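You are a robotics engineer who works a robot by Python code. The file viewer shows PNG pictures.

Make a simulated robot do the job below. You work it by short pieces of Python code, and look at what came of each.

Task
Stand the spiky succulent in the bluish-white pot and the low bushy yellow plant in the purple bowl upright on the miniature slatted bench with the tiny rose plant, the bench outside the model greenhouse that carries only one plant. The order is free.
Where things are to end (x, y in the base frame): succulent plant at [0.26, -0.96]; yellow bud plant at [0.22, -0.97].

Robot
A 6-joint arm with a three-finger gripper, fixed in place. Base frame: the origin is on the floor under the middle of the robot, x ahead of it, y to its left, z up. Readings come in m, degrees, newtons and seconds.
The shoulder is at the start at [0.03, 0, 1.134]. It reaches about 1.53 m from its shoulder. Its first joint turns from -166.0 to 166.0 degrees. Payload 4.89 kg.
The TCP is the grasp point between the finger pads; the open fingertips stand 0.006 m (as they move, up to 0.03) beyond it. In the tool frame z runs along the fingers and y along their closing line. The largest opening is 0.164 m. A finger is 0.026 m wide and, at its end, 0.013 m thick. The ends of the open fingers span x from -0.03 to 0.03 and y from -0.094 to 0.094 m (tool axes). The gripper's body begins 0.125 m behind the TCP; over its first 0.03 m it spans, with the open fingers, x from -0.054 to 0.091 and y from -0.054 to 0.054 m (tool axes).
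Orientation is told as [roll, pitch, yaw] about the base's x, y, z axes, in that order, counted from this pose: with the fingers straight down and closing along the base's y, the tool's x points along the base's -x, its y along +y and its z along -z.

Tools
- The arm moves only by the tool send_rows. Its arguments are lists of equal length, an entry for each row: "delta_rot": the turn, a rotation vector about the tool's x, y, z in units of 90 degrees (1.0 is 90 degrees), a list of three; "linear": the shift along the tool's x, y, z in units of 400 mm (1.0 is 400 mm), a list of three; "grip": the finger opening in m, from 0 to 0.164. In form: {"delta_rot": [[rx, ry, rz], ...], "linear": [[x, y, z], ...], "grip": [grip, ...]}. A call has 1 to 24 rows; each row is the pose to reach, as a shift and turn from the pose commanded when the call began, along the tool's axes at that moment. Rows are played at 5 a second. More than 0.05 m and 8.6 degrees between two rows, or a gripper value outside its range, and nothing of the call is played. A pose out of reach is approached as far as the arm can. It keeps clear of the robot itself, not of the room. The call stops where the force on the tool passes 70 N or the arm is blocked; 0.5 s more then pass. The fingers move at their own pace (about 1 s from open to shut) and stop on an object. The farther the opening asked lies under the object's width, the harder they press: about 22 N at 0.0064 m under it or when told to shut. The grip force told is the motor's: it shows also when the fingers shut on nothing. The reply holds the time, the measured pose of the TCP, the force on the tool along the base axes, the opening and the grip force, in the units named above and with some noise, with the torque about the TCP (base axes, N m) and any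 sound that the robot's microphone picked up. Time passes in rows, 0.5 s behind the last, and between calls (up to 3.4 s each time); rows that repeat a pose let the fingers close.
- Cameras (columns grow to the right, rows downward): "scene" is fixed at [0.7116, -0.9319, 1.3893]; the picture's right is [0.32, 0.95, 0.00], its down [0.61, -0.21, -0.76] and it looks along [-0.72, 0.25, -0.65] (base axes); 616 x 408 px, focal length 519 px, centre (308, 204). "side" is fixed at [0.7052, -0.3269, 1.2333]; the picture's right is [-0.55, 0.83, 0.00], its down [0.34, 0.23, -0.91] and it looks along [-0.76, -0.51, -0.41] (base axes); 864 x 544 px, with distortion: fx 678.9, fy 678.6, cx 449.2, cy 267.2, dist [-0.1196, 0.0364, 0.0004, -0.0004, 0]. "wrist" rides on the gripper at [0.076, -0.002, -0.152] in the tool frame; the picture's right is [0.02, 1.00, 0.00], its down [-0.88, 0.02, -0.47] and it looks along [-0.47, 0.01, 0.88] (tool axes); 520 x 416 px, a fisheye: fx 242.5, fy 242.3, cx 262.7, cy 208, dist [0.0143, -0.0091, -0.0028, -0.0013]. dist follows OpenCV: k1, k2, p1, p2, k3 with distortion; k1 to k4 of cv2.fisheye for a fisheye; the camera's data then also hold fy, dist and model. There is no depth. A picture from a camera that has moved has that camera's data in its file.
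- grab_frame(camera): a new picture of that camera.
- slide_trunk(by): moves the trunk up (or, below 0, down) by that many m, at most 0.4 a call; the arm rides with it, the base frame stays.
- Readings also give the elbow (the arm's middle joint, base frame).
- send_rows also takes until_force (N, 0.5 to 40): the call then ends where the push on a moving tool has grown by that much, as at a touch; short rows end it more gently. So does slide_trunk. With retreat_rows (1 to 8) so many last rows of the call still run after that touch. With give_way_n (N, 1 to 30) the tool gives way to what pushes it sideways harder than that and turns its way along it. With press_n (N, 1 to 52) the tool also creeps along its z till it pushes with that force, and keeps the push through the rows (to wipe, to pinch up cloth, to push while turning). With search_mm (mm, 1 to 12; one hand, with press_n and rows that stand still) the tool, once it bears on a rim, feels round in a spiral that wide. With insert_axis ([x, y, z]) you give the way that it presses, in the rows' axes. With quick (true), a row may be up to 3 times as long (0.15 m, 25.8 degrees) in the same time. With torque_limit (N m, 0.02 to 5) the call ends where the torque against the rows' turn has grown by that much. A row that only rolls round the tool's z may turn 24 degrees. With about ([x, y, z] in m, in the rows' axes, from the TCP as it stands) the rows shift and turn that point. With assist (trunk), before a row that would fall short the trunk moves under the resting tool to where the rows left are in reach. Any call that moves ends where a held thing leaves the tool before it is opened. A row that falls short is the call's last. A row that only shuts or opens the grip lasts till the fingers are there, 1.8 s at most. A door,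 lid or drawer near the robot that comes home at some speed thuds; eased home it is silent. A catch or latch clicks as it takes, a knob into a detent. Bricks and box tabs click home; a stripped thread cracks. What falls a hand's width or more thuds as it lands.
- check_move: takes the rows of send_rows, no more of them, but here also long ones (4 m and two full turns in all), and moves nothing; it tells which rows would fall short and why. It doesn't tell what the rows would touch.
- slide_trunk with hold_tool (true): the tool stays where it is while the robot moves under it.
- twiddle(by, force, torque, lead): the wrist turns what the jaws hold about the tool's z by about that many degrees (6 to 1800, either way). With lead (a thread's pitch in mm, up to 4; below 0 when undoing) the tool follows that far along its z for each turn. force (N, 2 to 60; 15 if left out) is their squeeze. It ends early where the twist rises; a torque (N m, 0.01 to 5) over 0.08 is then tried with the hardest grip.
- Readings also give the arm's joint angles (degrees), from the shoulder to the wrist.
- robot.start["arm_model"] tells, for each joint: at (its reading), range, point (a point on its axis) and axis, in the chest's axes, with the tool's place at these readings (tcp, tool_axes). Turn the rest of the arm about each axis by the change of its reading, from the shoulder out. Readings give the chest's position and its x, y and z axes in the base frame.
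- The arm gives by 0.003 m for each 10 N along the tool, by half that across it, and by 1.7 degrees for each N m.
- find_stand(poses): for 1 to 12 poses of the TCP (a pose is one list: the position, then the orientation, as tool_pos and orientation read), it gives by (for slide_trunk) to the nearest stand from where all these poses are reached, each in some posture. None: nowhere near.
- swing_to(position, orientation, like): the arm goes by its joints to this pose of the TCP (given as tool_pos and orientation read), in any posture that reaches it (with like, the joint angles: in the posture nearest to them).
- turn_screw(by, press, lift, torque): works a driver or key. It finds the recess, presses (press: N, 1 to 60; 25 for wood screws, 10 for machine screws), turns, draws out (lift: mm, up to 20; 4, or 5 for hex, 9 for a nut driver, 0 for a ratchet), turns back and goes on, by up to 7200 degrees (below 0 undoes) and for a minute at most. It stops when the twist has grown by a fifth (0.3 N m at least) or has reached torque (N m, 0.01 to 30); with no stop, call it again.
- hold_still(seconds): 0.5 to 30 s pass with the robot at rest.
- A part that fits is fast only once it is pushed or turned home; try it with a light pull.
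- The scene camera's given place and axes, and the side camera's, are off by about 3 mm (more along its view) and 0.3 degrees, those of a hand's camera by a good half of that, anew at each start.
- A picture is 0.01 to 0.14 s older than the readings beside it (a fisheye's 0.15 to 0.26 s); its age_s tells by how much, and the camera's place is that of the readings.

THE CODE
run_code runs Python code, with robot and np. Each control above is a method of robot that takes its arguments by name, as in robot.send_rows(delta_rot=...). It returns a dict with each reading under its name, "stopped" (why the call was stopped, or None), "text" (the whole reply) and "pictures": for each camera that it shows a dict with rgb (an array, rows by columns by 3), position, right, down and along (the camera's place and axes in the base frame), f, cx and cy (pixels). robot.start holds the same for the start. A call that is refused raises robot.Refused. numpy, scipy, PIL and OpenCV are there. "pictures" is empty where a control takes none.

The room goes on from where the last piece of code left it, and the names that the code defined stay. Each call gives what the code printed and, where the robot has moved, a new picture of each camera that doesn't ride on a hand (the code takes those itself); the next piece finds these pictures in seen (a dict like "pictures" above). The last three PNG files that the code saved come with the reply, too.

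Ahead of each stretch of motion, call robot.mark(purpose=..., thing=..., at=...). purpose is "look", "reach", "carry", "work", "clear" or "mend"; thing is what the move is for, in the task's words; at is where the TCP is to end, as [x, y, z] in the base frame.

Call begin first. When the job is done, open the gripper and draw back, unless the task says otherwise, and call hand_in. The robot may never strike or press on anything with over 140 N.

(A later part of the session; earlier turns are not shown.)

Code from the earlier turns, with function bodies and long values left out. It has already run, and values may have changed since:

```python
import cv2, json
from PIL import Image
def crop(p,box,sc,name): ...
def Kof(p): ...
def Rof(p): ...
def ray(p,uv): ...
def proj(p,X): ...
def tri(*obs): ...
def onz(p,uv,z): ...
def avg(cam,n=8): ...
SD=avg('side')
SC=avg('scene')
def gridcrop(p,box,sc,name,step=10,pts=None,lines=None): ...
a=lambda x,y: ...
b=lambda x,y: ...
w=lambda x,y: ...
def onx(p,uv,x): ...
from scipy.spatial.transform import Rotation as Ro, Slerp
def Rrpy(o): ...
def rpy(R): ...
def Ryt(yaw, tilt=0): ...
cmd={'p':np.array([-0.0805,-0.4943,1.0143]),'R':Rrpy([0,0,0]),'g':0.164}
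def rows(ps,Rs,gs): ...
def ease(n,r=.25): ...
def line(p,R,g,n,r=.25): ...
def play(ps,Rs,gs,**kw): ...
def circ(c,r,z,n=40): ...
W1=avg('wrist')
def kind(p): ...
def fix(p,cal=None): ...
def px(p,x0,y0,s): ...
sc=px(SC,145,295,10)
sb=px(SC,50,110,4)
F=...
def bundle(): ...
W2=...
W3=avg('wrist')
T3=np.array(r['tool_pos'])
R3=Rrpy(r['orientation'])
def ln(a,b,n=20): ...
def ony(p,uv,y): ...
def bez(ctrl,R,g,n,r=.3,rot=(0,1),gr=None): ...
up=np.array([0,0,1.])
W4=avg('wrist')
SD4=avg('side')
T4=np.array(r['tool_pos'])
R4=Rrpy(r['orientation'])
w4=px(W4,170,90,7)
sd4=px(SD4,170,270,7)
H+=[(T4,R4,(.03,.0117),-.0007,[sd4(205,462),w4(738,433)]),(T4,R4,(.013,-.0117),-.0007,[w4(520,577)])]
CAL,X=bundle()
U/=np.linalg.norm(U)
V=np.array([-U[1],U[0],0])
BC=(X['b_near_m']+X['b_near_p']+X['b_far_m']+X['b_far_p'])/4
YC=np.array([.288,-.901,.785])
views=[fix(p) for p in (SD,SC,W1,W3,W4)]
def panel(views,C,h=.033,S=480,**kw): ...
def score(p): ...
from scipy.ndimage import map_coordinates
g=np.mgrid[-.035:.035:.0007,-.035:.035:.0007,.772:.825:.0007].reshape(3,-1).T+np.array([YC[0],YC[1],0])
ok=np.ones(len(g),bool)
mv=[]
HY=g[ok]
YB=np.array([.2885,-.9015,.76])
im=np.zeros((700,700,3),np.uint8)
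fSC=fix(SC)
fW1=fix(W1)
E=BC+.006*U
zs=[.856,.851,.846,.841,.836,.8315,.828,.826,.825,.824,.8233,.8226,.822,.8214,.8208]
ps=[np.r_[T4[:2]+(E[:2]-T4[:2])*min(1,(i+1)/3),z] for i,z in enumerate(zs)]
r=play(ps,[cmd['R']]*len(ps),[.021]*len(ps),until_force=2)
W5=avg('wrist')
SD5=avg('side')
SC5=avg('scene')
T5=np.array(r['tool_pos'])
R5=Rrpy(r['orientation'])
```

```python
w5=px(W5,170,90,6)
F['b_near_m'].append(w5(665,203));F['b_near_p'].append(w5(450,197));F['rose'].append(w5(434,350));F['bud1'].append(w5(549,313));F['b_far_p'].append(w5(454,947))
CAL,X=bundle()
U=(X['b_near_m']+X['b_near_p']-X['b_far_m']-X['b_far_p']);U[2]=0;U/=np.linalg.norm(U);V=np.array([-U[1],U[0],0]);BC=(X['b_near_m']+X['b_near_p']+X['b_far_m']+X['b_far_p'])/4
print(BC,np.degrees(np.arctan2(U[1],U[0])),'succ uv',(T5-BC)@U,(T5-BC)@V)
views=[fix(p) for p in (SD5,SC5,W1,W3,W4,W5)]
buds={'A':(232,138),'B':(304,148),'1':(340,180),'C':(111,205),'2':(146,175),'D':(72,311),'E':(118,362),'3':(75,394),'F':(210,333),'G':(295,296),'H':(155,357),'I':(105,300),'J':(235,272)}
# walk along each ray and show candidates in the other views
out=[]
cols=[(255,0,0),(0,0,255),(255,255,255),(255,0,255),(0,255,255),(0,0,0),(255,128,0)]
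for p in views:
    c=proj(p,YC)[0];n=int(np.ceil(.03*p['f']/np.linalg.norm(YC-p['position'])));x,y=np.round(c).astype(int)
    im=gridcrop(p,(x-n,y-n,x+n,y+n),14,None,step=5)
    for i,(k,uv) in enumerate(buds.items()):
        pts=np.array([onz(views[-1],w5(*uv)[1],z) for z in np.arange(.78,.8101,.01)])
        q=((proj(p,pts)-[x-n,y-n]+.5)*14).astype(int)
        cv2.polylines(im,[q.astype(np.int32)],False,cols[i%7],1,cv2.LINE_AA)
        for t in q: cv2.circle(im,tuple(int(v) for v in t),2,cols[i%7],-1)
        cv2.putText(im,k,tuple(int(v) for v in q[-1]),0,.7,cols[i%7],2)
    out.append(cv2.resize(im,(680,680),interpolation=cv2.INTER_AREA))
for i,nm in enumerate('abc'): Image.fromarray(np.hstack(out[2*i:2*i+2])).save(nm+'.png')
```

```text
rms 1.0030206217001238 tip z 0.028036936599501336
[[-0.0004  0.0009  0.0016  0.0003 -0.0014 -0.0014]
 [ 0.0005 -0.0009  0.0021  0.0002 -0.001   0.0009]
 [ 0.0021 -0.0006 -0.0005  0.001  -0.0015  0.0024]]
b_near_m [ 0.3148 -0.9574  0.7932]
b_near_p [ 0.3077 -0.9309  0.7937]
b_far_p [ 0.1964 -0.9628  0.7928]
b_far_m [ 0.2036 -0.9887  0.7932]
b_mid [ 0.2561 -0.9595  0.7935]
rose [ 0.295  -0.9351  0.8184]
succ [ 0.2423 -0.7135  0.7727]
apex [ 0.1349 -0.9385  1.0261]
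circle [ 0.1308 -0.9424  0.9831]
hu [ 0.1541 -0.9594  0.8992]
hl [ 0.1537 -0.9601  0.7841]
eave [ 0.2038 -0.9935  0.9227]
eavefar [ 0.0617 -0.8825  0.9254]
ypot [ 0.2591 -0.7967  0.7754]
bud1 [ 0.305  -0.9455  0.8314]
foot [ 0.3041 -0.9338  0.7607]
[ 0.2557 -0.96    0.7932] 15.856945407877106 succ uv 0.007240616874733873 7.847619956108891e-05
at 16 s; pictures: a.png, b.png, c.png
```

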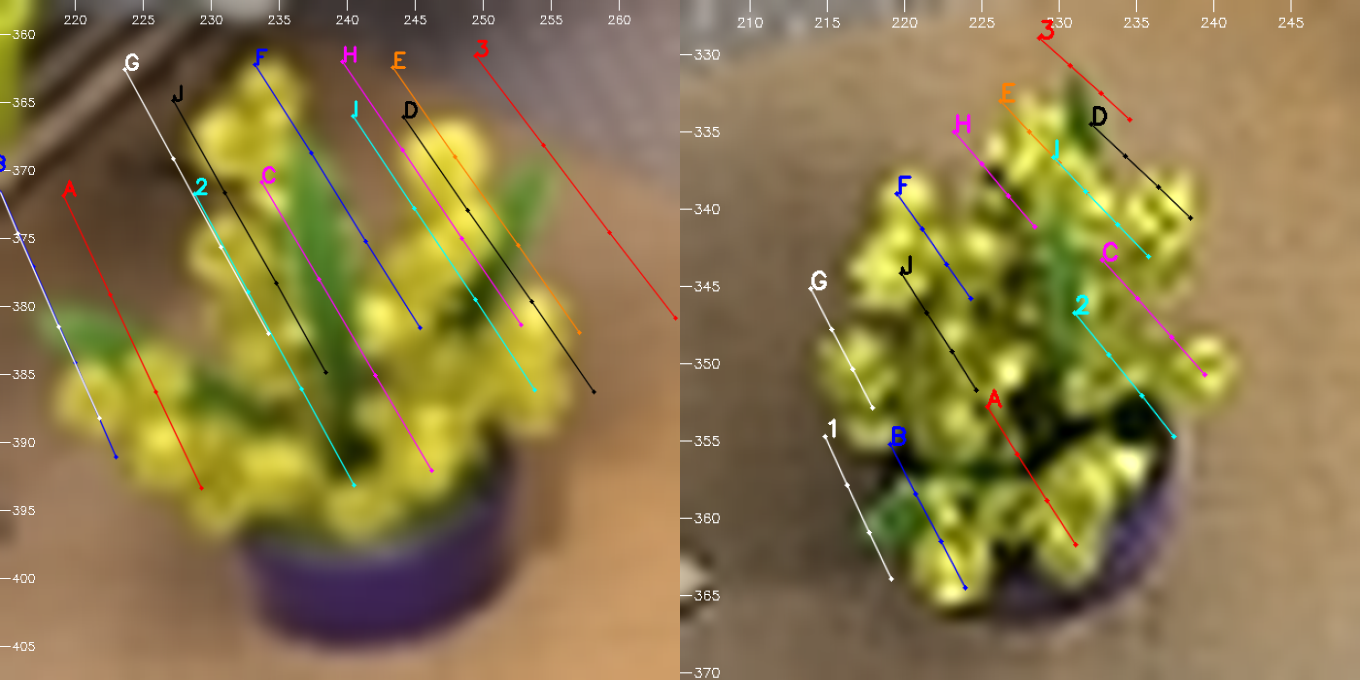

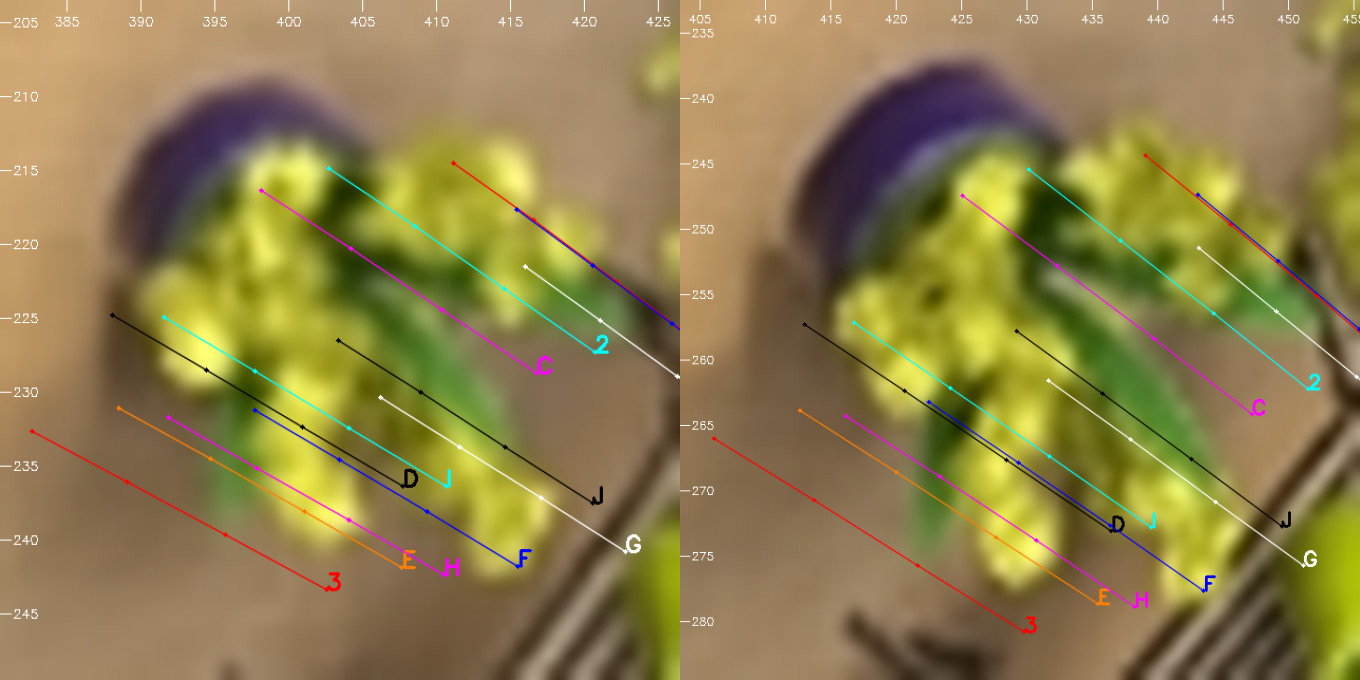

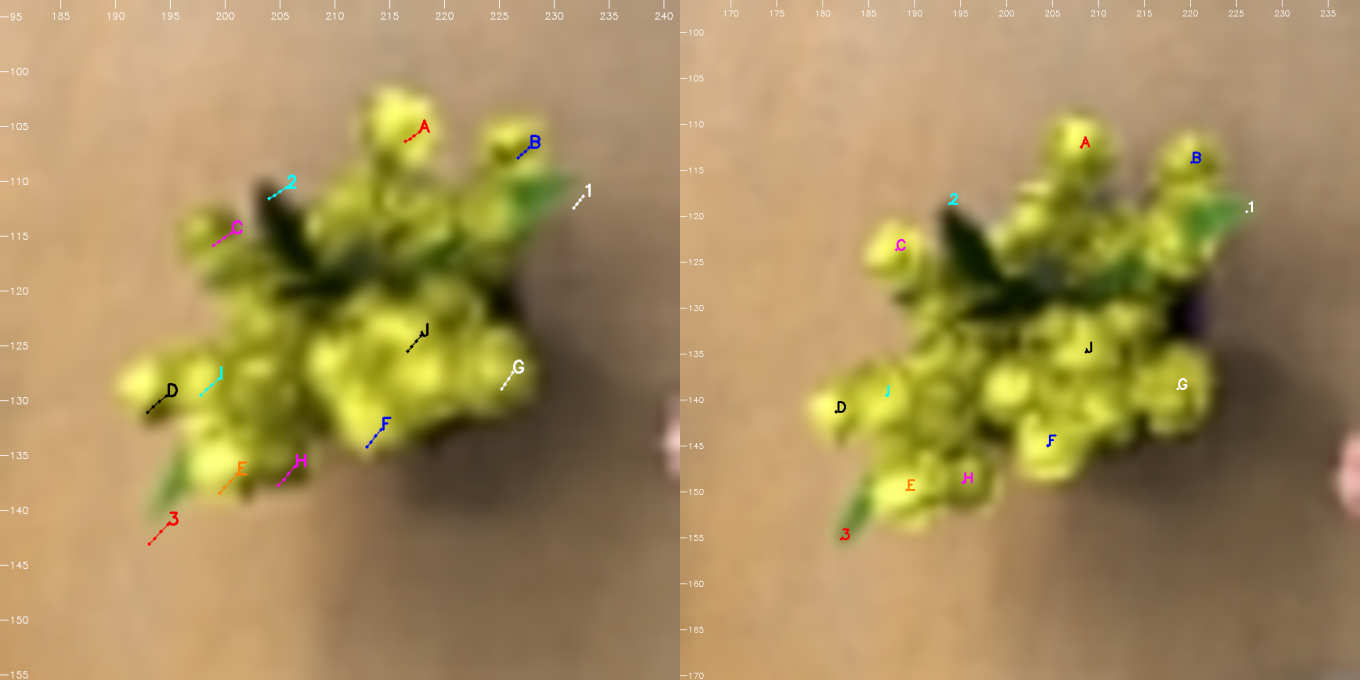

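```python
hz={'A':.787,'B':.7865,'1':.793,'C':.781,'2':.783,'D':.788,'E':.800,'3':.799,'F':.8075,'G':.790,'H':.796,'I':.789,'J':.805}
BP={k:onz(views[-1],w5(*buds[k])[1],hz[k]) for k in buds}
BP['4'],e=tri((views[0],(236.5,368)),(views[2],(415.3,234)));print(e)
BP['K'],e=tri((views[0],(231.5,367.5)),(views[1],(219,343.5)),(views[2],(415.3,238)));print(e)
BP['L'],e=tri((views[0],(226.5,390)),(views[1],(231.5,358.5)));print(e)
BP['M'],e=tri((views[0],(234.5,391.5)),(views[1],(234.3,356.5)),(views[5],(202,120)));print(e)
# fit the bowl on purple pixels
def pmask(p):
    im=p['rgb'].astype(float);return (im[...,2]-im[...,1])
YB=np.array([.2880,-.9012,.7605])
for k,v in BP.items(): print(k,((v-YB)*1e3).round(1))
rad={k:(.0003 if k.isdigit() else .0031) for k in BP}
for a_ in range(8,120,6):
    d=np.array([np.cos(np.radians(a_)),np.sin(np.radians(a_)),0]);t=np.array([-d[1],d[0],0])
    f=lambda s:sorted([(round(1e3*(s*(v-YB)@d+rad[k]),1),k,round(1e3*(v-YB)@t),round(1e3*(v-YB)[2])) for k,v in BP.items()]+[(11.7,'rim',0,11)],reverse=True)[:4]
    print(a_,' - ',' '.join('%s:%.1f(%d,%d)'%(q[1],q[0],q[2],q[3]) for q in f(-1)),'  + ',' '.join('%s:%.1f(%d,%d)'%(q[1],q[0],q[2],q[3]) for q in f(1)))
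Image.fromarray(panel(views,YC,lines=[circ(YB,.0105,.7605),circ(YB,.0117,.7715)],pts=np.array(list(BP.values())))).save('a.png')
```

```text
[np.float64(0.8), np.float64(0.8)]
[np.float64(0.3), np.float64(0.3), np.float64(0.2)]
[np.float64(1.5), np.float64(1.5)]
[np.float64(1.2), np.float64(1.6), np.float64(1.5)]
A [18.5 -0.6 26.5]
B [ 19.5 -10.1  26. ]
1 [ 17.7 -16.5  32.5]
C [ 4.4 14.9 20.5]
2 [10.1 10.4 22.5]
D [-9.6 15.4 27.5]
E [-11.    4.8  39.5]
3 [-17.1   9.9  38.5]
F [-1.9 -7.5 47. ]
G [  0.8 -14.3  29.5]
H [-10.4   0.9  35.5]
I [-6.7 10.9 28.5]
J [ 5.6 -8.3 44.5]
4 [ 5.3  4.8 50.3]
K [ 1.2 -9.7 43.1]
L [19.7  1.6 27.4]
M [11.4  4.8 20.7]
8  -  3:15.8(12,39) H:13.3(2,36) E:13.3(6,40) rim:11.7(0,11)   +  L:22.8(-1,27) A:21.3(-3,27) B:21.0(-13,26) 1:15.5(-19,33)
14  -  3:14.5(14,39) H:13.0(3,36) E:12.6(7,40) rim:11.7(0,11)   +  L:22.6(-3,27) A:20.9(-5,27) B:19.6(-15,26) M:15.4(2,21)
20  -  3:13.0(15,39) H:12.5(4,36) E:11.8(8,40) rim:11.7(0,11)   +  L:22.2(-5,27) A:20.2(-7,27) B:18.0(-16,26) M:15.5(1,21)
26  -  H:12.0(5,36) rim:11.7(0,11) 3:11.3(16,39) E:10.9(9,40)   +  L:21.5(-7,27) A:19.4(-9,27) B:16.2(-18,26) M:15.5(-1,21)
32  -  rim:11.7(0,11) H:11.4(6,36) G:10.1(-13,30) E:9.9(10,40)   +  L:20.7(-9,27) A:18.4(-10,27) M:15.4(-2,21) C:14.8(10,21)
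38  -  rim:11.7(0,11) G:11.3(-12,30) H:10.7(7,36) F:9.2(-5,47)   +  L:19.6(-11,27) A:17.3(-12,27) C:15.8(9,21) M:15.1(-3,21)
44  -  G:12.5(-11,30) rim:11.7(0,11) H:9.9(8,36) F:9.7(-4,47)   +  L:18.4(-13,27) C:16.6(8,21) A:15.9(-13,27) 2:14.8(0,23)
50  -  G:13.6(-10,30) rim:11.7(0,11) F:10.1(-3,47) K:9.7(-7,43)   +  C:17.4(6,21) L:17.0(-14,27) 2:14.8(-1,23) A:14.5(-15,27)
56  -  G:14.6(-9,30) rim:11.7(0,11) K:10.4(-6,43) F:10.4(-3,47)   +  C:17.9(5,21) L:15.5(-15,27) 2:14.6(-3,23) M:13.5(-7,21)
62  -  G:15.4(-7,30) rim:11.7(0,11) K:11.1(-6,43) F:10.6(-2,47)   +  C:18.3(3,21) 2:14.3(-4,23) L:13.8(-17,27) M:12.7(-8,21)
68  -  G:16.1(-6,30) rim:11.7(0,11) K:11.6(-5,43) F:10.7(-1,47)   +  C:18.6(1,21) D:13.8(15,28) 2:13.8(-5,23) L:12.0(-18,27)
74  -  G:16.7(-5,30) K:12.1(-4,43) rim:11.7(0,11) 1:11.2(-22,33)   +  C:18.6(0,21) D:15.3(13,28) 2:13.1(-7,23) rim:11.7(0,11)
80  -  G:17.1(-3,30) 1:13.4(-20,33) K:12.4(-3,43) rim:11.7(0,11)   +  C:18.5(-2,21) D:16.6(12,28) I:12.6(8,29) 2:12.3(-8,23)
86  -  G:17.4(-2,30) 1:15.5(-19,33) K:12.7(-2,43) B:11.8(-20,26)   +  C:18.2(-3,21) D:17.8(11,28) I:13.5(7,29) rim:11.7(0,11)
92  -  G:17.5(0,30) 1:17.4(-17,33) B:13.9(-19,26) K:12.8(-1,43)   +  D:18.8(9,28) C:17.8(-5,21) I:14.2(6,29) rim:11.7(0,11)
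98  -  1:19.1(-15,33) G:17.4(1,30) B:15.8(-18,26) K:12.8(0,43)   +  D:19.7(7,28) C:17.2(-6,21) I:14.8(5,29) 3:12.5(16,39)
104  -  1:20.6(-13,33) B:17.6(-16,26) G:17.2(3,30) K:12.8(1,43)   +  D:20.4(6,28) C:16.5(-8,21) I:15.2(4,29) 3:14.0(14,39)
110  -  1:21.8(-11,33) B:19.3(-15,26) G:16.8(4,30) J:12.8(-2,45)   +  D:20.9(4,28) I:15.6(3,29) C:15.6(-9,21) 3:15.4(13,39)
116  -  1:22.9(-9,33) B:20.7(-13,26) G:16.3(6,30) J:13.0(-1,45)   +  D:21.2(2,28) 3:16.7(11,39) I:15.8(1,29) C:14.5(-11,21)
(np.int64(213), np.int64(356)) 8.88888888888889
(np.int64(204), np.int64(325)) 10.0
(np.int64(378), np.int64(201)) 9.23076923076923
(np.int64(401), np.int64(230)) 8.275862068965518
(np.int64(176), np.int64(90)) 6.857142857142857
(np.int64(162), np.int64(94)) 6.0
at 16 s; pictures: a.png
```

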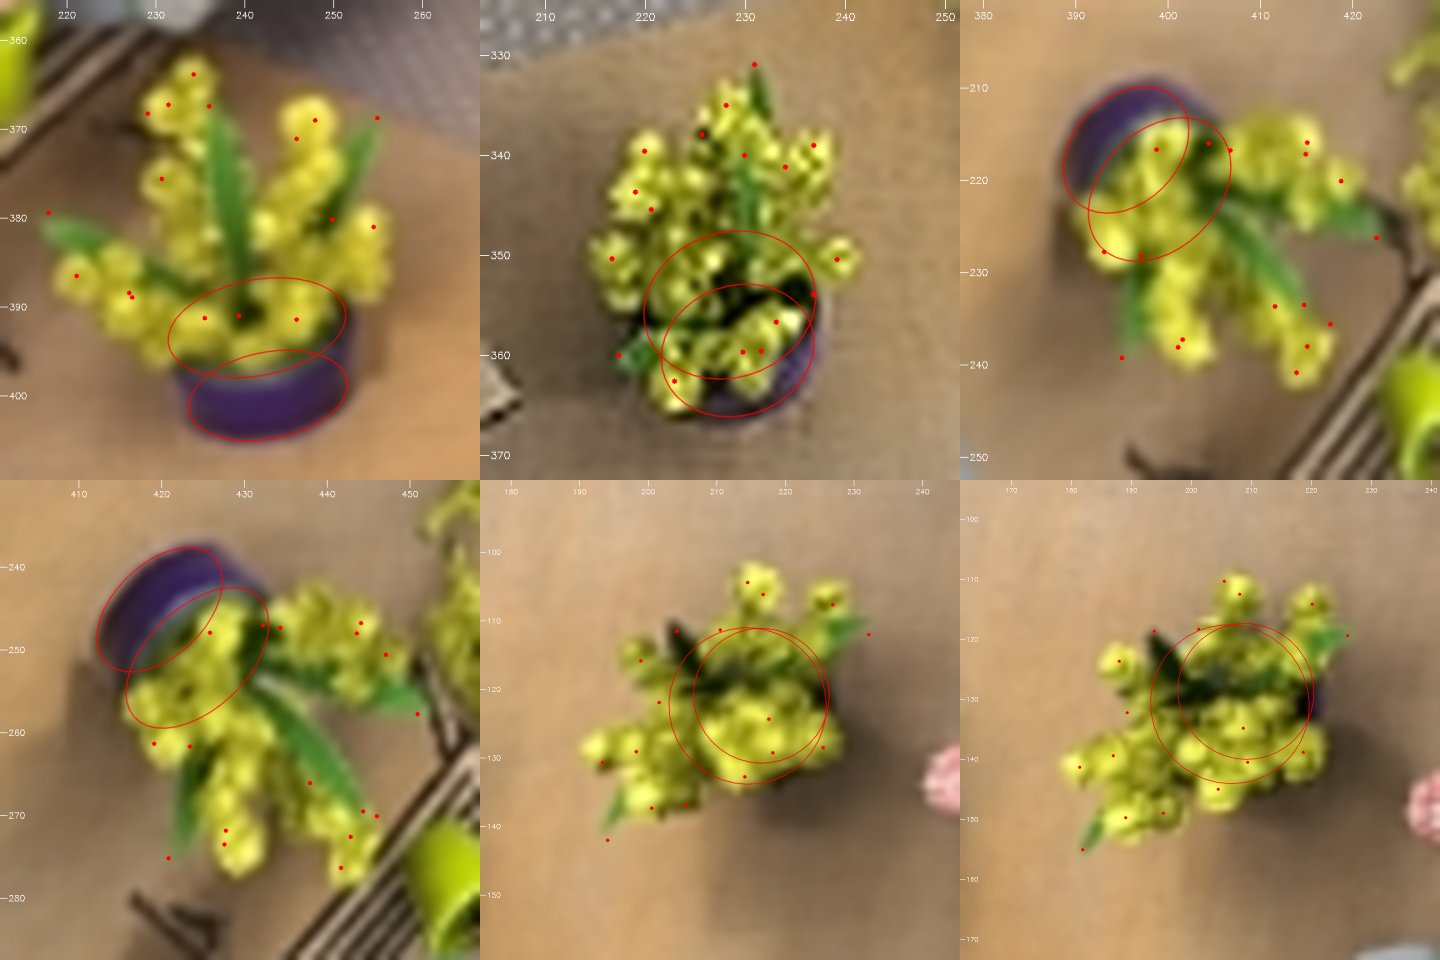

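```python
def hand_boxes(w):
    B=[]  # name, centre, half, R in tool frame
    I=np.eye(3);h=w/2;dz=np.sqrt(.0856**2-(h+.018-.04)**2);tip=.0295-(.0856-dz);kz=tip-.072
    for s,xs in((1,(-.017,.017)),(-1,(0,))):
        for x in xs:
            n='dbl' if s>0 else 'sgl'
            B.append((n+'_tip',[x,s*(h+.0065),tip-.034],[.013,.0065,.034],I))
            B.append((n+'_bar',[x,s*(h+.017),tip-.052],[.008,.004,.018],I))
            B.append((n+'_kn',[x,s*(h+.018),kz],[.016,.009,.009],I))
            a=np.arctan2(s*(h+.018-.04),dz)
            B.append((n+'_prox',[x,s*(h+.018+.04)/2,kz-dz/2],[.013,.009,.043],Ro.from_euler('x',-a).as_matrix()))
    B.append(('body',[0,0,-.17],[.054,.054,.045],I))
    B.append(('cam',[.076+.47*.012,-.002,-.152-.88*.012],[.015,.015,.016],Ro.from_euler('y',-28,degrees=True).as_matrix()))
    return B
def clear(T,R,w,env):
    o={}
    for k,Pn in env.items():
        Q=(Pn-T)@R;best=(9,'')
        for n,c,hf,Rb in hand_boxes(w):
            q=np.abs((Q-c)@Rb)-hf;d=(np.linalg.norm(np.maximum(q,0),axis=1)+np.minimum(q.max(1),0)).min()
            if d<best[0]:best=(d,n)
        o[k]=(round(float(best[0])*1e3,1),best[1])
    return o
def quad(o,a,b,st=.002):
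    s,t=np.meshgrid(np.linspace(0,1,int(np.linalg.norm(a)/st)+2),np.linspace(0,1,int(np.linalg.norm(b)/st)+2));return np.array(o)+np.outer(s.ravel(),a)+np.outer(t.ravel(),b)
fr=X['eavefar']-X['eave'];fr[2]=0;fr/=np.linalg.norm(fr);bk=np.array([-fr[1],fr[0],0]);print(fr,bk)
gc=onz(fix(SC),sb(412,860)[1],.761);print('corner',gc)
ap=X['apex']+.005*up;gc=np.array([.1975,-.998,.761])
env={'roof':np.vstack([quad(X['eave']+.002*up,ap-X['eave'],.15*bk),quad(X['eavefar'],ap-X['eavefar'],.15*bk)]),
 'wall':np.vstack([quad(gc,.172*fr,.165*up),quad(gc,.15*bk,.165*up),quad(gc+.036*up+.006*fr,.04*fr,-.007*bk)]),
 'boxes':np.vstack([quad([.263,-1.025,.76],[.2,0,0],[0,0,.21],.004),quad([.24,-1.06,.76],[.2,0,0],[0,0,.42],.004)]),
 'bench':quad(X['b_far_m'],X['b_near_m']-X['b_far_m'],X['b_far_p']-X['b_far_m'],.001),
 'table':quad([.22,-.96,.7605],[.14,0,0],[0,.14,0])}
def hull(vs,C,h,z0,z1,th=.13):
    g=np.mgrid[-h:h:.0008,-h:h:.0008,z0:z1:.0008].reshape(3,-1).T+np.array([C[0],C[1],0]);
    for p in vs:
        s=np.where(p['rgb'].astype(float).sum(2)<90,.3,score(p));q=proj(p,g);g=g[map_coordinates(s,[q[:,1],q[:,0]],order=1)>th]
    return g
HS=hull([fix(p) for p in(SD,SC,W1,W2)],X['succ'],.026,.773,.815,.08)
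HS=np.vstack([HS]+[circ(X['succ'],.0127,z) for z in np.arange(.761,.7731,.002)])
env['succ']=((HS-T3)@R3)@R5.T+T5-.0007*up
q=env['succ']-T5
for z in np.arange(.805,.84,.005):
    m=(env['succ'][:,2]>z)&(env['succ'][:,2]<z+.005)
    if m.any():print(round(z,3),'u',(q[m]@U).min().round(4),(q[m]@U).max().round(4),'v',(q[m]@V).min().round(4),(q[m]@V).max().round(4))
rp=onz(fix(W5),w5(508,350)[1],.808);print('rose pot',rp)
sph=Ro.random(200,random_state=0).apply([1,0,0])
env['rose']=np.vstack([circ(rp,.009,.808),X['rose']+.0045*sph,X['bud1']+.003*sph]+[onz(fix(W5),w5(*uv)[1],z)+.0025*sph for uv,z in(((512,440),.8265),((512,412),.828),((535,380),.83),((565,425),.82),((612,354),.828),((555,280),.815))])
d40=np.array([np.cos(np.radians(40)),np.sin(np.radians(40)),0]);t40=np.array([-d40[1],d40[0],0])
def pickpose(tilt,zt=.0075,tc=-.0025,dc=.0024):
    R=Ryt(-50,-tilt);c=YB+tc*t40+dc*d40+.03*up;tipc=c+R[:,2]*(.03-zt)/-R[2,2];return tipc-.029*R[:,2],R
def placepose(Tp,Rp,rot,u):
    Z=Ro.from_euler('z',rot,degrees=True).as_matrix();return BC+u*U+Z@(Tp-YB),Z@Rp
for tilt in (8,10,12):
    Tp,Rp=pickpose(tilt);print('\npick',tilt,Tp,clear(Tp,Rp,.038,env))
    for rot in (66,76,86,96):
        Tq,Rq=placepose(Tp,Rp,rot,-.0335);o=clear(Tq,Rq,.038,env);o.pop('table');print(' place',rot,o)
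print(BC-.0335*U)
```

```text
[-0.788   0.6156  0.    ] [-0.6156 -0.788   0.    ]
corner [ 0.1944 -0.9954  0.761 ]
0.805 u -0.0223 0.0129 v -0.012 0.0134
0.81 u -0.0232 0.0185 v -0.009 0.0119
0.815 u -0.0232 0.0252 v -0.0088 0.0122
0.82 u -0.0216 0.0225 v -0.0085 0.0116
0.825 u -0.0121 0.0236 v -0.0083 0.0109
0.83 u -0.007 0.0239 v -0.0075 0.0107
0.835 u -0.0036 0.023 v -0.0066 0.0082
rose pot [ 0.2941 -0.9437  0.808 ]

pick 8 [ 0.292  -0.9022  0.7967] {'roof': (72.2, 'body'), 'wall': (79.9, 'body'), 'boxes': (27.5, 'body'), 'bench': (7.8, 'sgl_tip'), 'table': (2.9, 'dbl_tip'), 'succ': (-1.0, 'sgl_kn'), 'rose': (6.4, 'sgl_tip')}
 place 66 {'roof': (-1.2, 'cam'), 'wall': (18.6, 'sgl_tip'), 'boxes': (13.0, 'body'), 'bench': (6.1, 'sgl_tip'), 'succ': (9.5, 'dbl_tip'), 'rose': (37.5, 'dbl_tip')}
 place 76 {'roof': (3.9, 'cam'), 'wall': (15.7, 'dbl_tip'), 'boxes': (16.0, 'body'), 'bench': (5.3, 'sgl_tip'), 'succ': (14.1, 'sgl_tip'), 'rose': (43.7, 'dbl_tip')}
 place 86 {'roof': (5.2, 'body'), 'wall': (11.2, 'dbl_tip'), 'boxes': (16.9, 'body'), 'bench': (5.3, 'sgl_tip'), 'succ': (10.2, 'sgl_tip'), 'rose': (46.4, 'sgl_tip')}
 place 96 {'roof': (1.3, 'body'), 'wall': (8.3, 'dbl_tip'), 'boxes': (15.7, 'body'), 'bench': (5.3, 'sgl_tip'), 'succ': (6.3, 'sgl_tip'), 'rose': (41.6, 'sgl_tip')}

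pick 10 [ 0.2921 -0.9024  0.7966] {'roof': (72.2, 'body'), 'wall': (79.9, 'body'), 'boxes': (22.3, 'body'), 'bench': (7.6, 'sgl_tip'), 'table': (1.9, 'dbl_tip'), 'succ': (-2.0, 'sgl_kn'), 'rose': (5.2, 'sgl_tip')}
 place 66 {'roof': (2.0, 'cam'), 'wall': (18.0, 'sgl_tip'), 'boxes': (13.0, 'body'), 'bench': (5.7, 'sgl_tip'), 'succ': (9.5, 'dbl_tip'), 'rose': (37.1, 'dbl_tip')}
 place 76 {'roof': (7.1, 'cam'), 'wall': (15.7, 'dbl_tip'), 'boxes': (16.0, 'body'), 'bench': (4.9, 'sgl_tip'), 'succ': (14.1, 'sgl_tip'), 'rose': (43.5, 'dbl_tip')}
 place 86 {'roof': (10.1, 'body'), 'wall': (11.5, 'dbl_tip'), 'boxes': (16.9, 'body'), 'bench': (4.8, 'sgl_tip'), 'succ': (10.2, 'sgl_tip'), 'rose': (46.2, 'sgl_tip')}
 place 96 {'roof': (6.1, 'body'), 'wall': (9.0, 'dbl_tip'), 'boxes': (15.7, 'body'), 'bench': (4.8, 'sgl_tip'), 'succ': (6.2, 'sgl_tip'), 'rose': (41.4, 'sgl_tip')}

pick 12 [ 0.2922 -0.9025  0.7964] {'roof': (72.2, 'body'), 'wall': (79.9, 'body'), 'boxes': (17.0, 'body'), 'bench': (7.4, 'sgl_tip'), 'table': (0.8, 'dbl_tip'), 'succ': (-2.5, 'sgl_kn'), 'rose': (4.1, 'sgl_tip')}
 place 66 {'roof': (5.2, 'cam'), 'wall': (17.5, 'sgl_tip'), 'boxes': (13.0, 'body'), 'bench': (5.3, 'sgl_tip'), 'succ': (9.5, 'dbl_tip'), 'rose': (36.6, 'dbl_tip')}
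 place 76 {'roof': (10.2, 'cam'), 'wall': (15.8, 'dbl_tip'), 'boxes': (16.0, 'body'), 'bench': (4.5, 'sgl_tip'), 'succ': (14.0, 'sgl_tip'), 'rose': (43.1, 'dbl_tip')}
 place 86 {'roof': (15.0, 'body'), 'wall': (11.9, 'dbl_tip'), 'boxes': (16.9, 'body'), 'bench': (4.4, 'sgl_tip'), 'succ': (10.1, 'sgl_tip'), 'rose': (45.9, 'sgl_tip')}
 place 96 {'roof': (11.0, 'body'), 'wall': (9.4, 'dbl_tip'), 'boxes': (15.7, 'body'), 'bench': (4.4, 'sgl_tip'), 'succ': (6.2, 'sgl_tip'), 'rose': (41.1, 'sgl_tip')}
[ 0.2234 -0.9691  0.7932]
at 16 s; pictures: none, as the robot has not moved
```

```python
Tp,Rp=pickpose(10,zt=.008);print(Tp,rpy(Rp))
pre=Tp.copy();pre[2]=.874
def prof(n,a,b,r=.3): return np.r_[np.zeros(a),ease(b-a,r),np.ones(n-b)]
n=24;p0=cmd['p'].copy();sz=prof(n,0,8,.4);sx=prof(n,6,22,.4);sr=prof(n,6,24,.22);sdn=prof(n,17,24,.5)
rv=Ro.from_matrix(cmd['R'].T@Rp).as_rotvec()
ps=[np.r_[p0[:2]+(pre-p0)[:2]*sx[i],p0[2]+(.886-p0[2])*sz[i]+(pre[2]-.886)*sdn[i]] for i in range(n)]
Rs=[cmd['R']@Ro.from_rotvec(rv*k).as_matrix() for k in sr]
print('max step',np.degrees(np.linalg.norm(rv))*np.diff(sr).max())
e2={k:env[k] for k in('roof','succ','rose')};e2['boxes']=np.vstack([env['boxes'],quad([.31,-1.045,.97],[.2,0,0],[0,0,.09],.004)])
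for i in range(0,n,2): print(i,ps[i],clear(ps[i],Rs[i],.038,e2))
print(robot.check_move(**rows(ps,Rs,[.038]*n))['text'])
```

```text
[ 0.2922 -0.9025  0.7971] [ -0.  10. -50.]
max step 8.152928657768127
0 [ 0.2626 -0.9579  0.8272] {'roof': (23.1, 'body'), 'succ': (5.7, 'sgl_tip'), 'rose': (13.1, 'dbl_tip'), 'boxes': (10.2, 'body')}
2 [ 0.2626 -0.9579  0.843 ] {'roof': (29.8, 'body'), 'succ': (7.2, 'sgl_tip'), 'rose': (13.0, 'dbl_tip'), 'boxes': (10.2, 'body')}
4 [ 0.2626 -0.9579  0.8682] {'roof': (35.2, 'dbl_kn'), 'succ': (10.8, 'sgl_tip'), 'rose': (16.3, 'dbl_tip'), 'boxes': (16.2, 'dbl_prox')}
6 [ 0.2628 -0.9574  0.884 ] {'roof': (35.6, 'dbl_kn'), 'succ': (15.6, 'dbl_tip'), 'rose': (27.6, 'dbl_tip'), 'boxes': (16.7, 'dbl_prox')}
8 [ 0.2648 -0.9538  0.886 ] {'roof': (42.7, 'dbl_tip'), 'succ': (12.6, 'dbl_tip'), 'rose': (25.5, 'dbl_tip'), 'boxes': (14.8, 'dbl_prox')}
10 [ 0.2686 -0.9466  0.886 ] {'roof': (38.7, 'body'), 'succ': (9.6, 'dbl_tip'), 'rose': (22.3, 'dbl_tip'), 'boxes': (18.8, 'dbl_prox')}
12 [ 0.2743 -0.9359  0.886 ] {'roof': (42.9, 'body'), 'succ': (8.4, 'dbl_tip'), 'rose': (21.2, 'dbl_tip'), 'boxes': (28.6, 'body')}
14 [ 0.2805 -0.9244  0.886 ] {'roof': (55.1, 'body'), 'succ': (8.1, 'dbl_tip'), 'rose': (19.4, 'dbl_tip'), 'boxes': (35.4, 'body')}
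16 [ 0.2862 -0.9137  0.886 ] {'roof': (69.7, 'sgl_kn'), 'succ': (25.5, 'dbl_tip'), 'rose': (18.6, 'dbl_tip'), 'boxes': (52.6, 'body')}
18 [ 0.29   -0.9065  0.8841] {'roof': (72.8, 'sgl_kn'), 'succ': (29.2, 'sgl_tip'), 'rose': (25.3, 'dbl_tip'), 'boxes': (48.3, 'body')}
20 [ 0.2919 -0.9029  0.8783] {'roof': (77.2, 'sgl_kn'), 'succ': (23.5, 'sgl_tip'), 'rose': (31.9, 'sgl_tip'), 'boxes': (39.7, 'body')}
22 [ 0.2922 -0.9025  0.8745] {'roof': (79.7, 'sgl_prox'), 'succ': (20.3, 'sgl_tip'), 'rose': (27.1, 'sgl_tip'), 'boxes': (35.7, 'body')}
every row is in reach
at 16 s; pictures: scene, side
```

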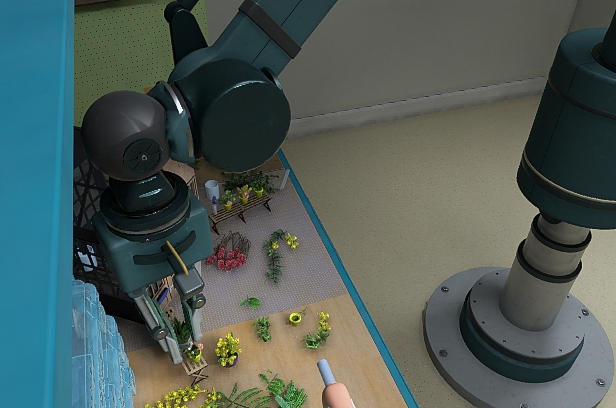

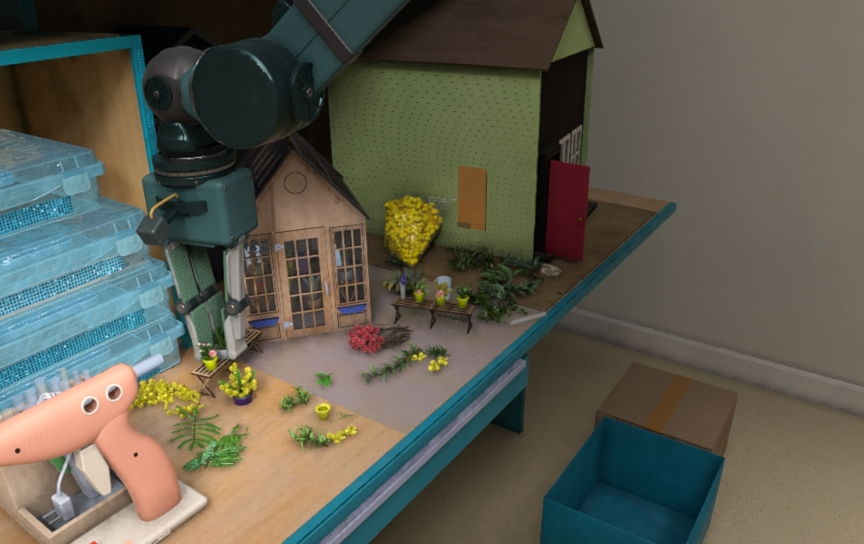

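```python
p0=cmd['p'].copy();top=np.r_[p0[:2],.882]
robot.mark(purpose='clear',thing='spiky succulent in the bluish-white pot',at=top.tolist())
a_,b_,c_=line(top,cmd['R'],.038,7,.4)
r=play([p0,p0,p0]+a_,[cmd['R']]*3+b_,[.029,.038,.038]+c_)
W6=avg('wrist');SD6=avg('side');SC6=avg('scene')
gridcrop(W6,(170,90,320,240),6,'a.png');gridcrop(SD6,(170,290,290,415),8,'b.png');gridcrop(SC6,(135,290,245,395),8,'c.png')
```

```text
time: 19.1
tool_pos: [0.2631, -0.9573, 0.8815]
orientation: [-0.2, -0.1, -164.2]
wrist_force: [-0.9, 0.7, 0.2]
torque: [-0.03, 0.0, -0.03]
width: 0.0379
finger_force: 0.0
joint angles: [76.4, 50.1, 0.0, 127.8, -0.1, 90.2, 87.8]
elbow: [0.1366, -0.4443, 1.5144]
joints allow a turn about the tool's z of: [80.0, -260.0]
trunk travel left (down, up): [-0.181, 0.209]
chest position: [0.0, 0.0012, 1.1341]
chest axes: [[1.0, 0.0, 0.0], [0.0, 1.0, 0.0], [0.0, 0.0, 1.0]]
at 19 s; pictures: scene, side, a.png, b.png, c.png
```

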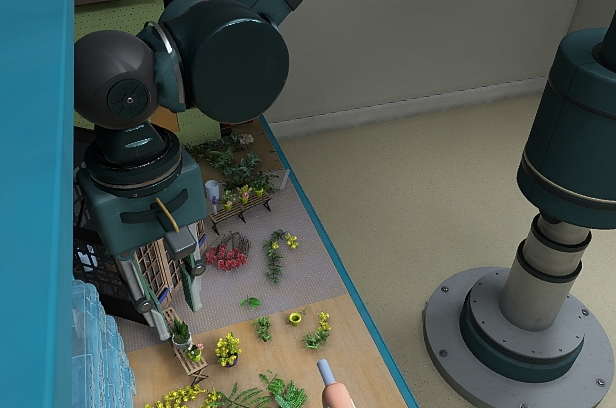

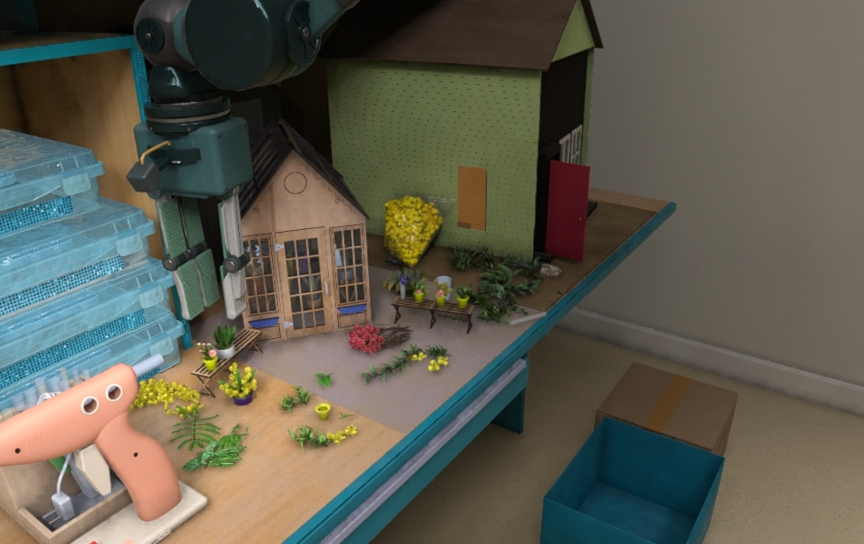

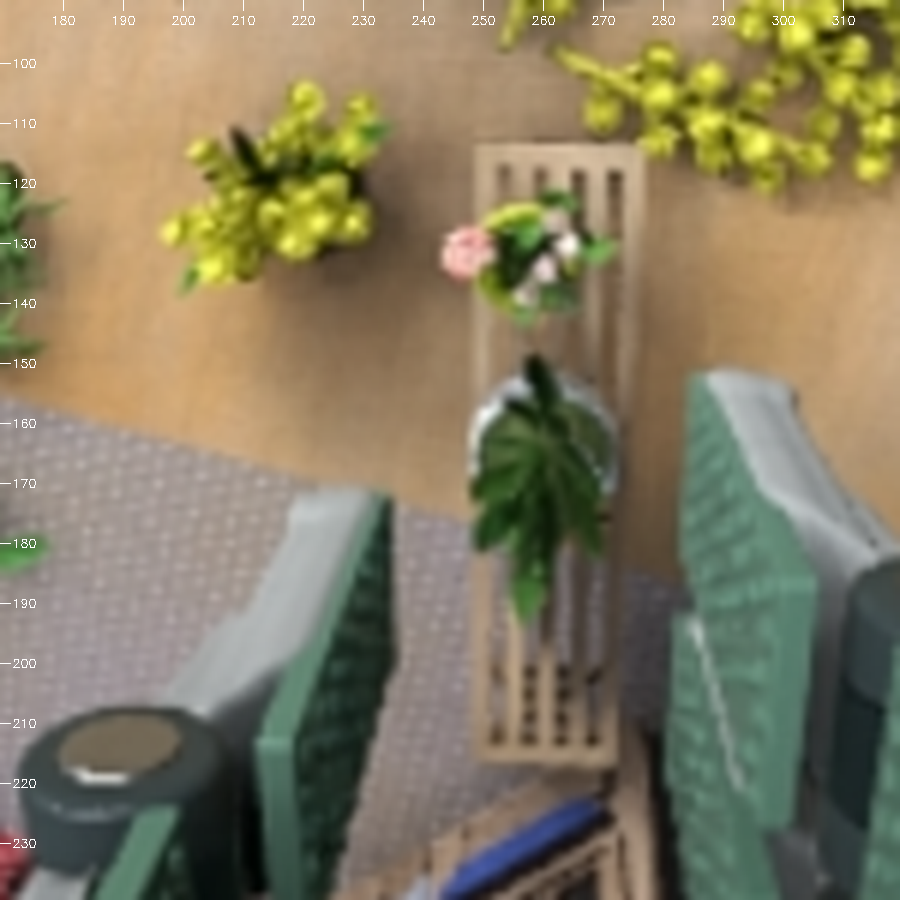

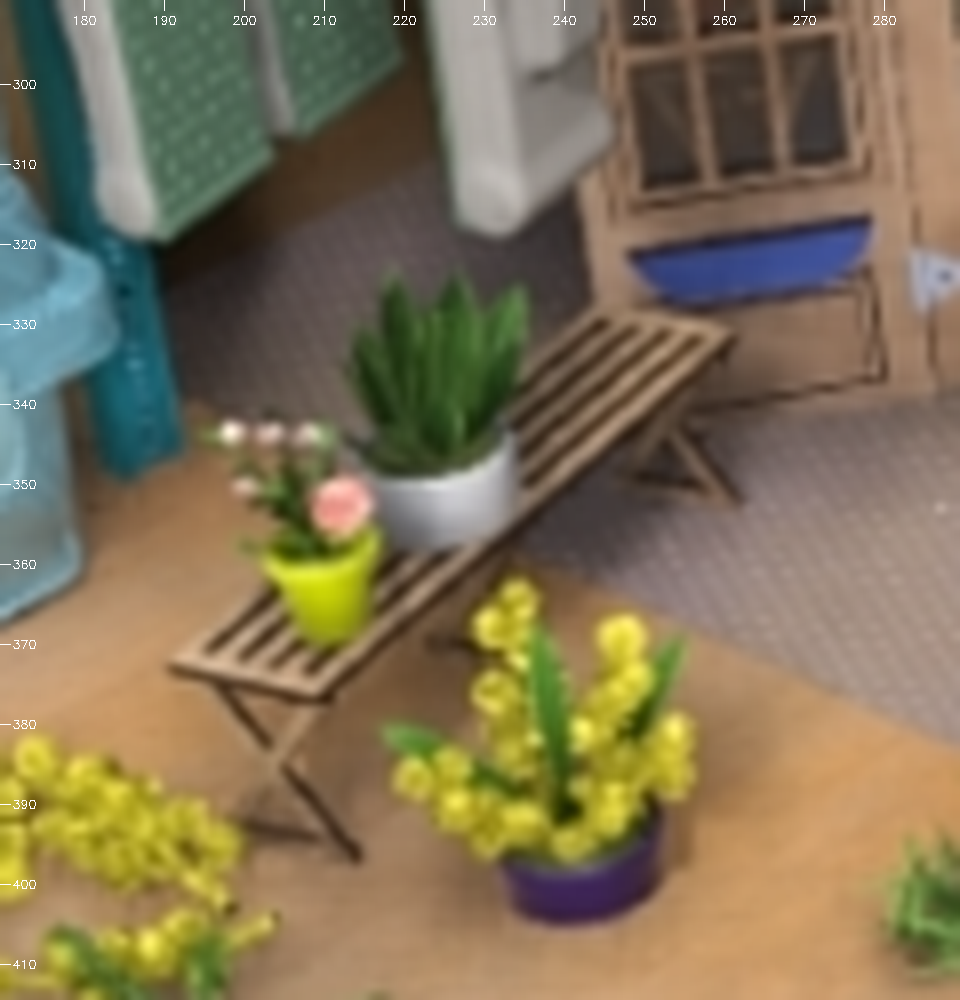

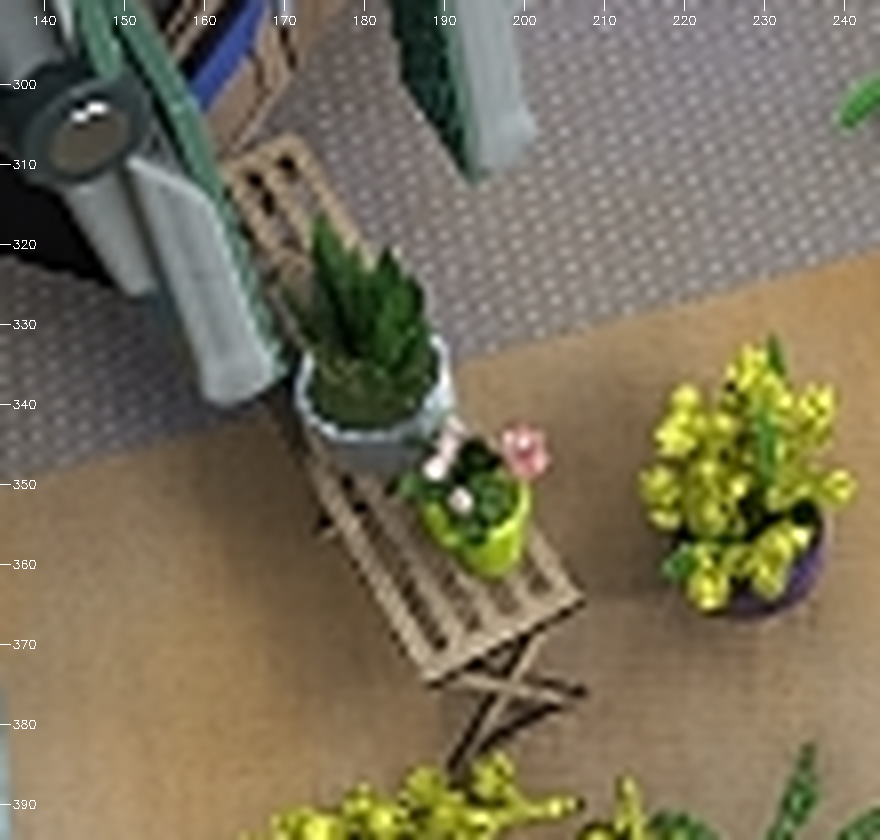

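```python
T6=np.array(r['tool_pos']);R6=Rrpy(r['orientation'])
w6=px(fix(W6),170,90,6);sd6=px(fix(SD6),170,290,8);sc6=px(fix(SC6),135,290,8)
SP,e=tri(w6(545,447),sd6(437,440),sc6(375,383));print('pot',SP,e,(SP-BC)@U,(SP-BC)@V)
uvz=lambda x:np.array([(x-SP)@U,(x-SP)@V,x[2]])
for n_,ob in [('back leaf',(w6(527,622),sd6(526,286),sc6(319,212))),('low',(w6(533,356),sd6(333,432))),('tall',(sd6(395,270),w6(557,550))),('tall2',(sd6(455,270),w6(535,570)))]:
    x,e=tri(*ob);print(n_,uvz(x),e)
g=env['succ'].copy();keep=g[:,2]<.8075
ok=np.ones(len(g),bool)
for p in (SD6,SC6,W6):
    p=fix(p);s=np.where(p['rgb'].astype(float).sum(2)<70,.3,score(p));q=proj(p,g);ok&=map_coordinates(s,[q[:,1],q[:,0]],order=1)>.05
env['succ']=np.vstack([g[ok|keep],tri(w6(533,356),sd6(333,432))[0],tri(w6(527,622),sd6(526,286),sc6(319,212))[0]]);q=env['succ']-SP
for z in np.arange(.805,.85,.005):
    m=(env['succ'][:,2]>z)&(env['succ'][:,2]<z+.005)
    if m.any():print(round(z,3),'u',(q[m]@U).min().round(4),(q[m]@U).max().round(4),'v',(q[m]@V).min().round(4),(q[m]@V).max().round(4))
print('pick',clear(Tp,Rp,.038,env))
from scipy.spatial import cKDTree
YP=np.vstack([v+rad[k]*sph for k,v in BP.items()]+[circ(YB,.012,.7715)])-YB
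for u in(-.0335,-.036,-.038):
  for rot in (70,76,82,88):
    Tq,Rq=placepose(Tp,Rp,rot,u);o=clear(Tq,Rq,.038,{k:env[k] for k in('roof','wall','succ')})
    Pq=BC+u*U+Ro.from_euler('z',rot,degrees=True).apply(YP)
    print(u,rot,o,'plant-succ xy %.1f'%(1e3*cKDTree(env['succ'][:,:2]).query(Pq[:,:2])[0].min()),'plant-wall %.1f'%(1e3*cKDTree(env['wall']).query(Pq)[0].min()))
```

```text
pot [ 0.2637 -0.9567  0.8057] [np.float64(1.1), np.float64(1.7), np.float64(0.8)] 0.008648388225088203 0.0009641395504418225
back leaf [-0.0246  0.0029  0.8211] [np.float64(1.6), np.float64(1.0), np.float64(0.9)]
low [0.0205 0.0006 0.8202] [np.float64(0.8), np.float64(0.8)]
tall [-0.0053 -0.0038  0.8339] [np.float64(1.0), np.float64(1.0)]
tall2 [-0.0114  0.0006  0.8305] [np.float64(0.7), np.float64(0.7)]
0.805 u -0.0237 0.0115 v -0.0129 0.0125
0.81 u -0.0246 0.0169 v -0.0096 0.0108
0.815 u -0.0246 0.0189 v -0.0096 0.011
0.82 u -0.0246 0.0205 v -0.0094 0.0107
0.825 u -0.0135 0.0165 v -0.0092 0.0101
0.83 u -0.0073 0.0169 v -0.0064 0.0094
0.835 u -0.0006 0.0156 v -0.0011 0.0073
0.84 u 0.0065 0.0089 v 0.0035 0.0053
pick {'roof': (72.2, 'body'), 'wall': (79.9, 'body'), 'boxes': (22.3, 'body'), 'bench': (7.6, 'sgl_tip'), 'table': (2.4, 'dbl_tip'), 'succ': (-2.0, 'sgl_kn'), 'rose': (5.2, 'sgl_tip')}
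-0.0335 70 {'roof': (4.0, 'cam'), 'wall': (19.0, 'dbl_tip'), 'succ': (11.8, 'dbl_tip')} plant-succ xy 0.1 plant-wall 19.2
-0.0335 76 {'roof': (7.5, 'cam'), 'wall': (16.0, 'dbl_tip'), 'succ': (14.2, 'sgl_tip')} plant-succ xy 1.0 plant-wall 18.9
-0.0335 82 {'roof': (11.3, 'cam'), 'wall': (13.4, 'dbl_tip'), 'succ': (12.2, 'sgl_tip')} plant-succ xy 2.9 plant-wall 18.9
-0.0335 88 {'roof': (9.6, 'body'), 'wall': (11.3, 'dbl_tip'), 'succ': (9.8, 'sgl_tip')} plant-succ xy 4.4 plant-wall 18.9
-0.036 70 {'roof': (2.9, 'cam'), 'wall': (17.3, 'dbl_tip'), 'succ': (12.1, 'dbl_tip')} plant-succ xy 0.0 plant-wall 17.2
-0.036 76 {'roof': (6.3, 'cam'), 'wall': (14.4, 'dbl_tip'), 'succ': (15.5, 'sgl_tip')} plant-succ xy 0.4 plant-wall 16.8
-0.036 82 {'roof': (9.2, 'body'), 'wall': (12.0, 'dbl_tip'), 'succ': (13.1, 'sgl_tip')} plant-succ xy 2.7 plant-wall 16.8
-0.036 88 {'roof': (7.3, 'body'), 'wall': (10.2, 'dbl_tip'), 'succ': (10.8, 'sgl_tip')} plant-succ xy 4.7 plant-wall 16.9
-0.038 70 {'roof': (2.0, 'cam'), 'wall': (15.5, 'sgl_tip'), 'succ': (12.6, 'dbl_tip')} plant-succ xy 0.0 plant-wall 15.5
-0.038 76 {'roof': (5.4, 'cam'), 'wall': (13.2, 'dbl_tip'), 'succ': (16.4, 'dbl_tip')} plant-succ xy 0.1 plant-wall 15.2
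-0.038 82 {'roof': (7.3, 'body'), 'wall': (11.0, 'dbl_tip'), 'succ': (14.0, 'sgl_tip')} plant-succ xy 2.6 plant-wall 15.1
-0.038 88 {'roof': (5.5, 'body'), 'wall': (9.5, 'dbl_tip'), 'succ': (11.7, 'sgl_tip')} plant-succ xy 5.1 plant-wall 15.3
at 19 s; pictures: none, as the robot has not moved
```

```python
cmd['p']=T6.copy()
pre=Tp.copy();pre[2]=.872
n=19;p0=cmd['p'].copy();sx=prof(n,0,16,.4);sr=prof(n,0,19,.25);sdn=prof(n,12,19,.5);sup=prof(n,0,5,.5)
rv=Ro.from_matrix(cmd['R'].T@Rp).as_rotvec()
ps=[np.r_[p0[:2]+(pre-p0)[:2]*sx[i],p0[2]+(.884-p0[2])*sup[i]+(pre[2]-.884)*sdn[i]] for i in range(n)]
Rs=[cmd['R']@Ro.from_rotvec(rv*k).as_matrix() for k in sr]
robot.mark(purpose='reach',thing='low bushy yellow plant in the purple bowl',at=Tp.tolist())
r=play(ps,Rs,[.038]*n)
W7=avg('wrist');SD7=avg('side');SC7=avg('scene');T7=np.array(r['tool_pos']);R7=Rrpy(r['orientation'])
gridcrop(fix(W7),(190,140,320,270),8,'a.png',pts=np.array(list(BP.values())),lines=[circ(YB,.0105,.7605),circ(YB,.0117,.7715)]);gridcrop(SD7,(170,250,320,415),6,'b.png');gridcrop(W7,(0,0,520,416),2,'c.png',20)
```

```text
time: 23.3
tool_pos: [0.291, -0.9041, 0.8729]
orientation: [-0.1, 10.0, -50.0]
wrist_force: [-0.4, 0.7, -0.1]
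torque: [0.02, -0.03, -0.01]
width: 0.0379
finger_force: 0.0
joint angles: [72.6, 51.0, 0.0, 128.7, -4.0, 99.1, -22.9]
elbow: [0.1683, -0.4378, 1.5086]
joints allow a turn about the tool's z of: [190.0, -150.0]
trunk travel left (down, up): [-0.181, 0.209]
chest position: [0.0, 0.0011, 1.1341]
chest axes: [[1.0, 0.0, 0.0], [0.0, 1.0, 0.0001], [0.0, -0.0001, 1.0]]
at 23 s; pictures: scene, side, a.png, b.png, c.png
```

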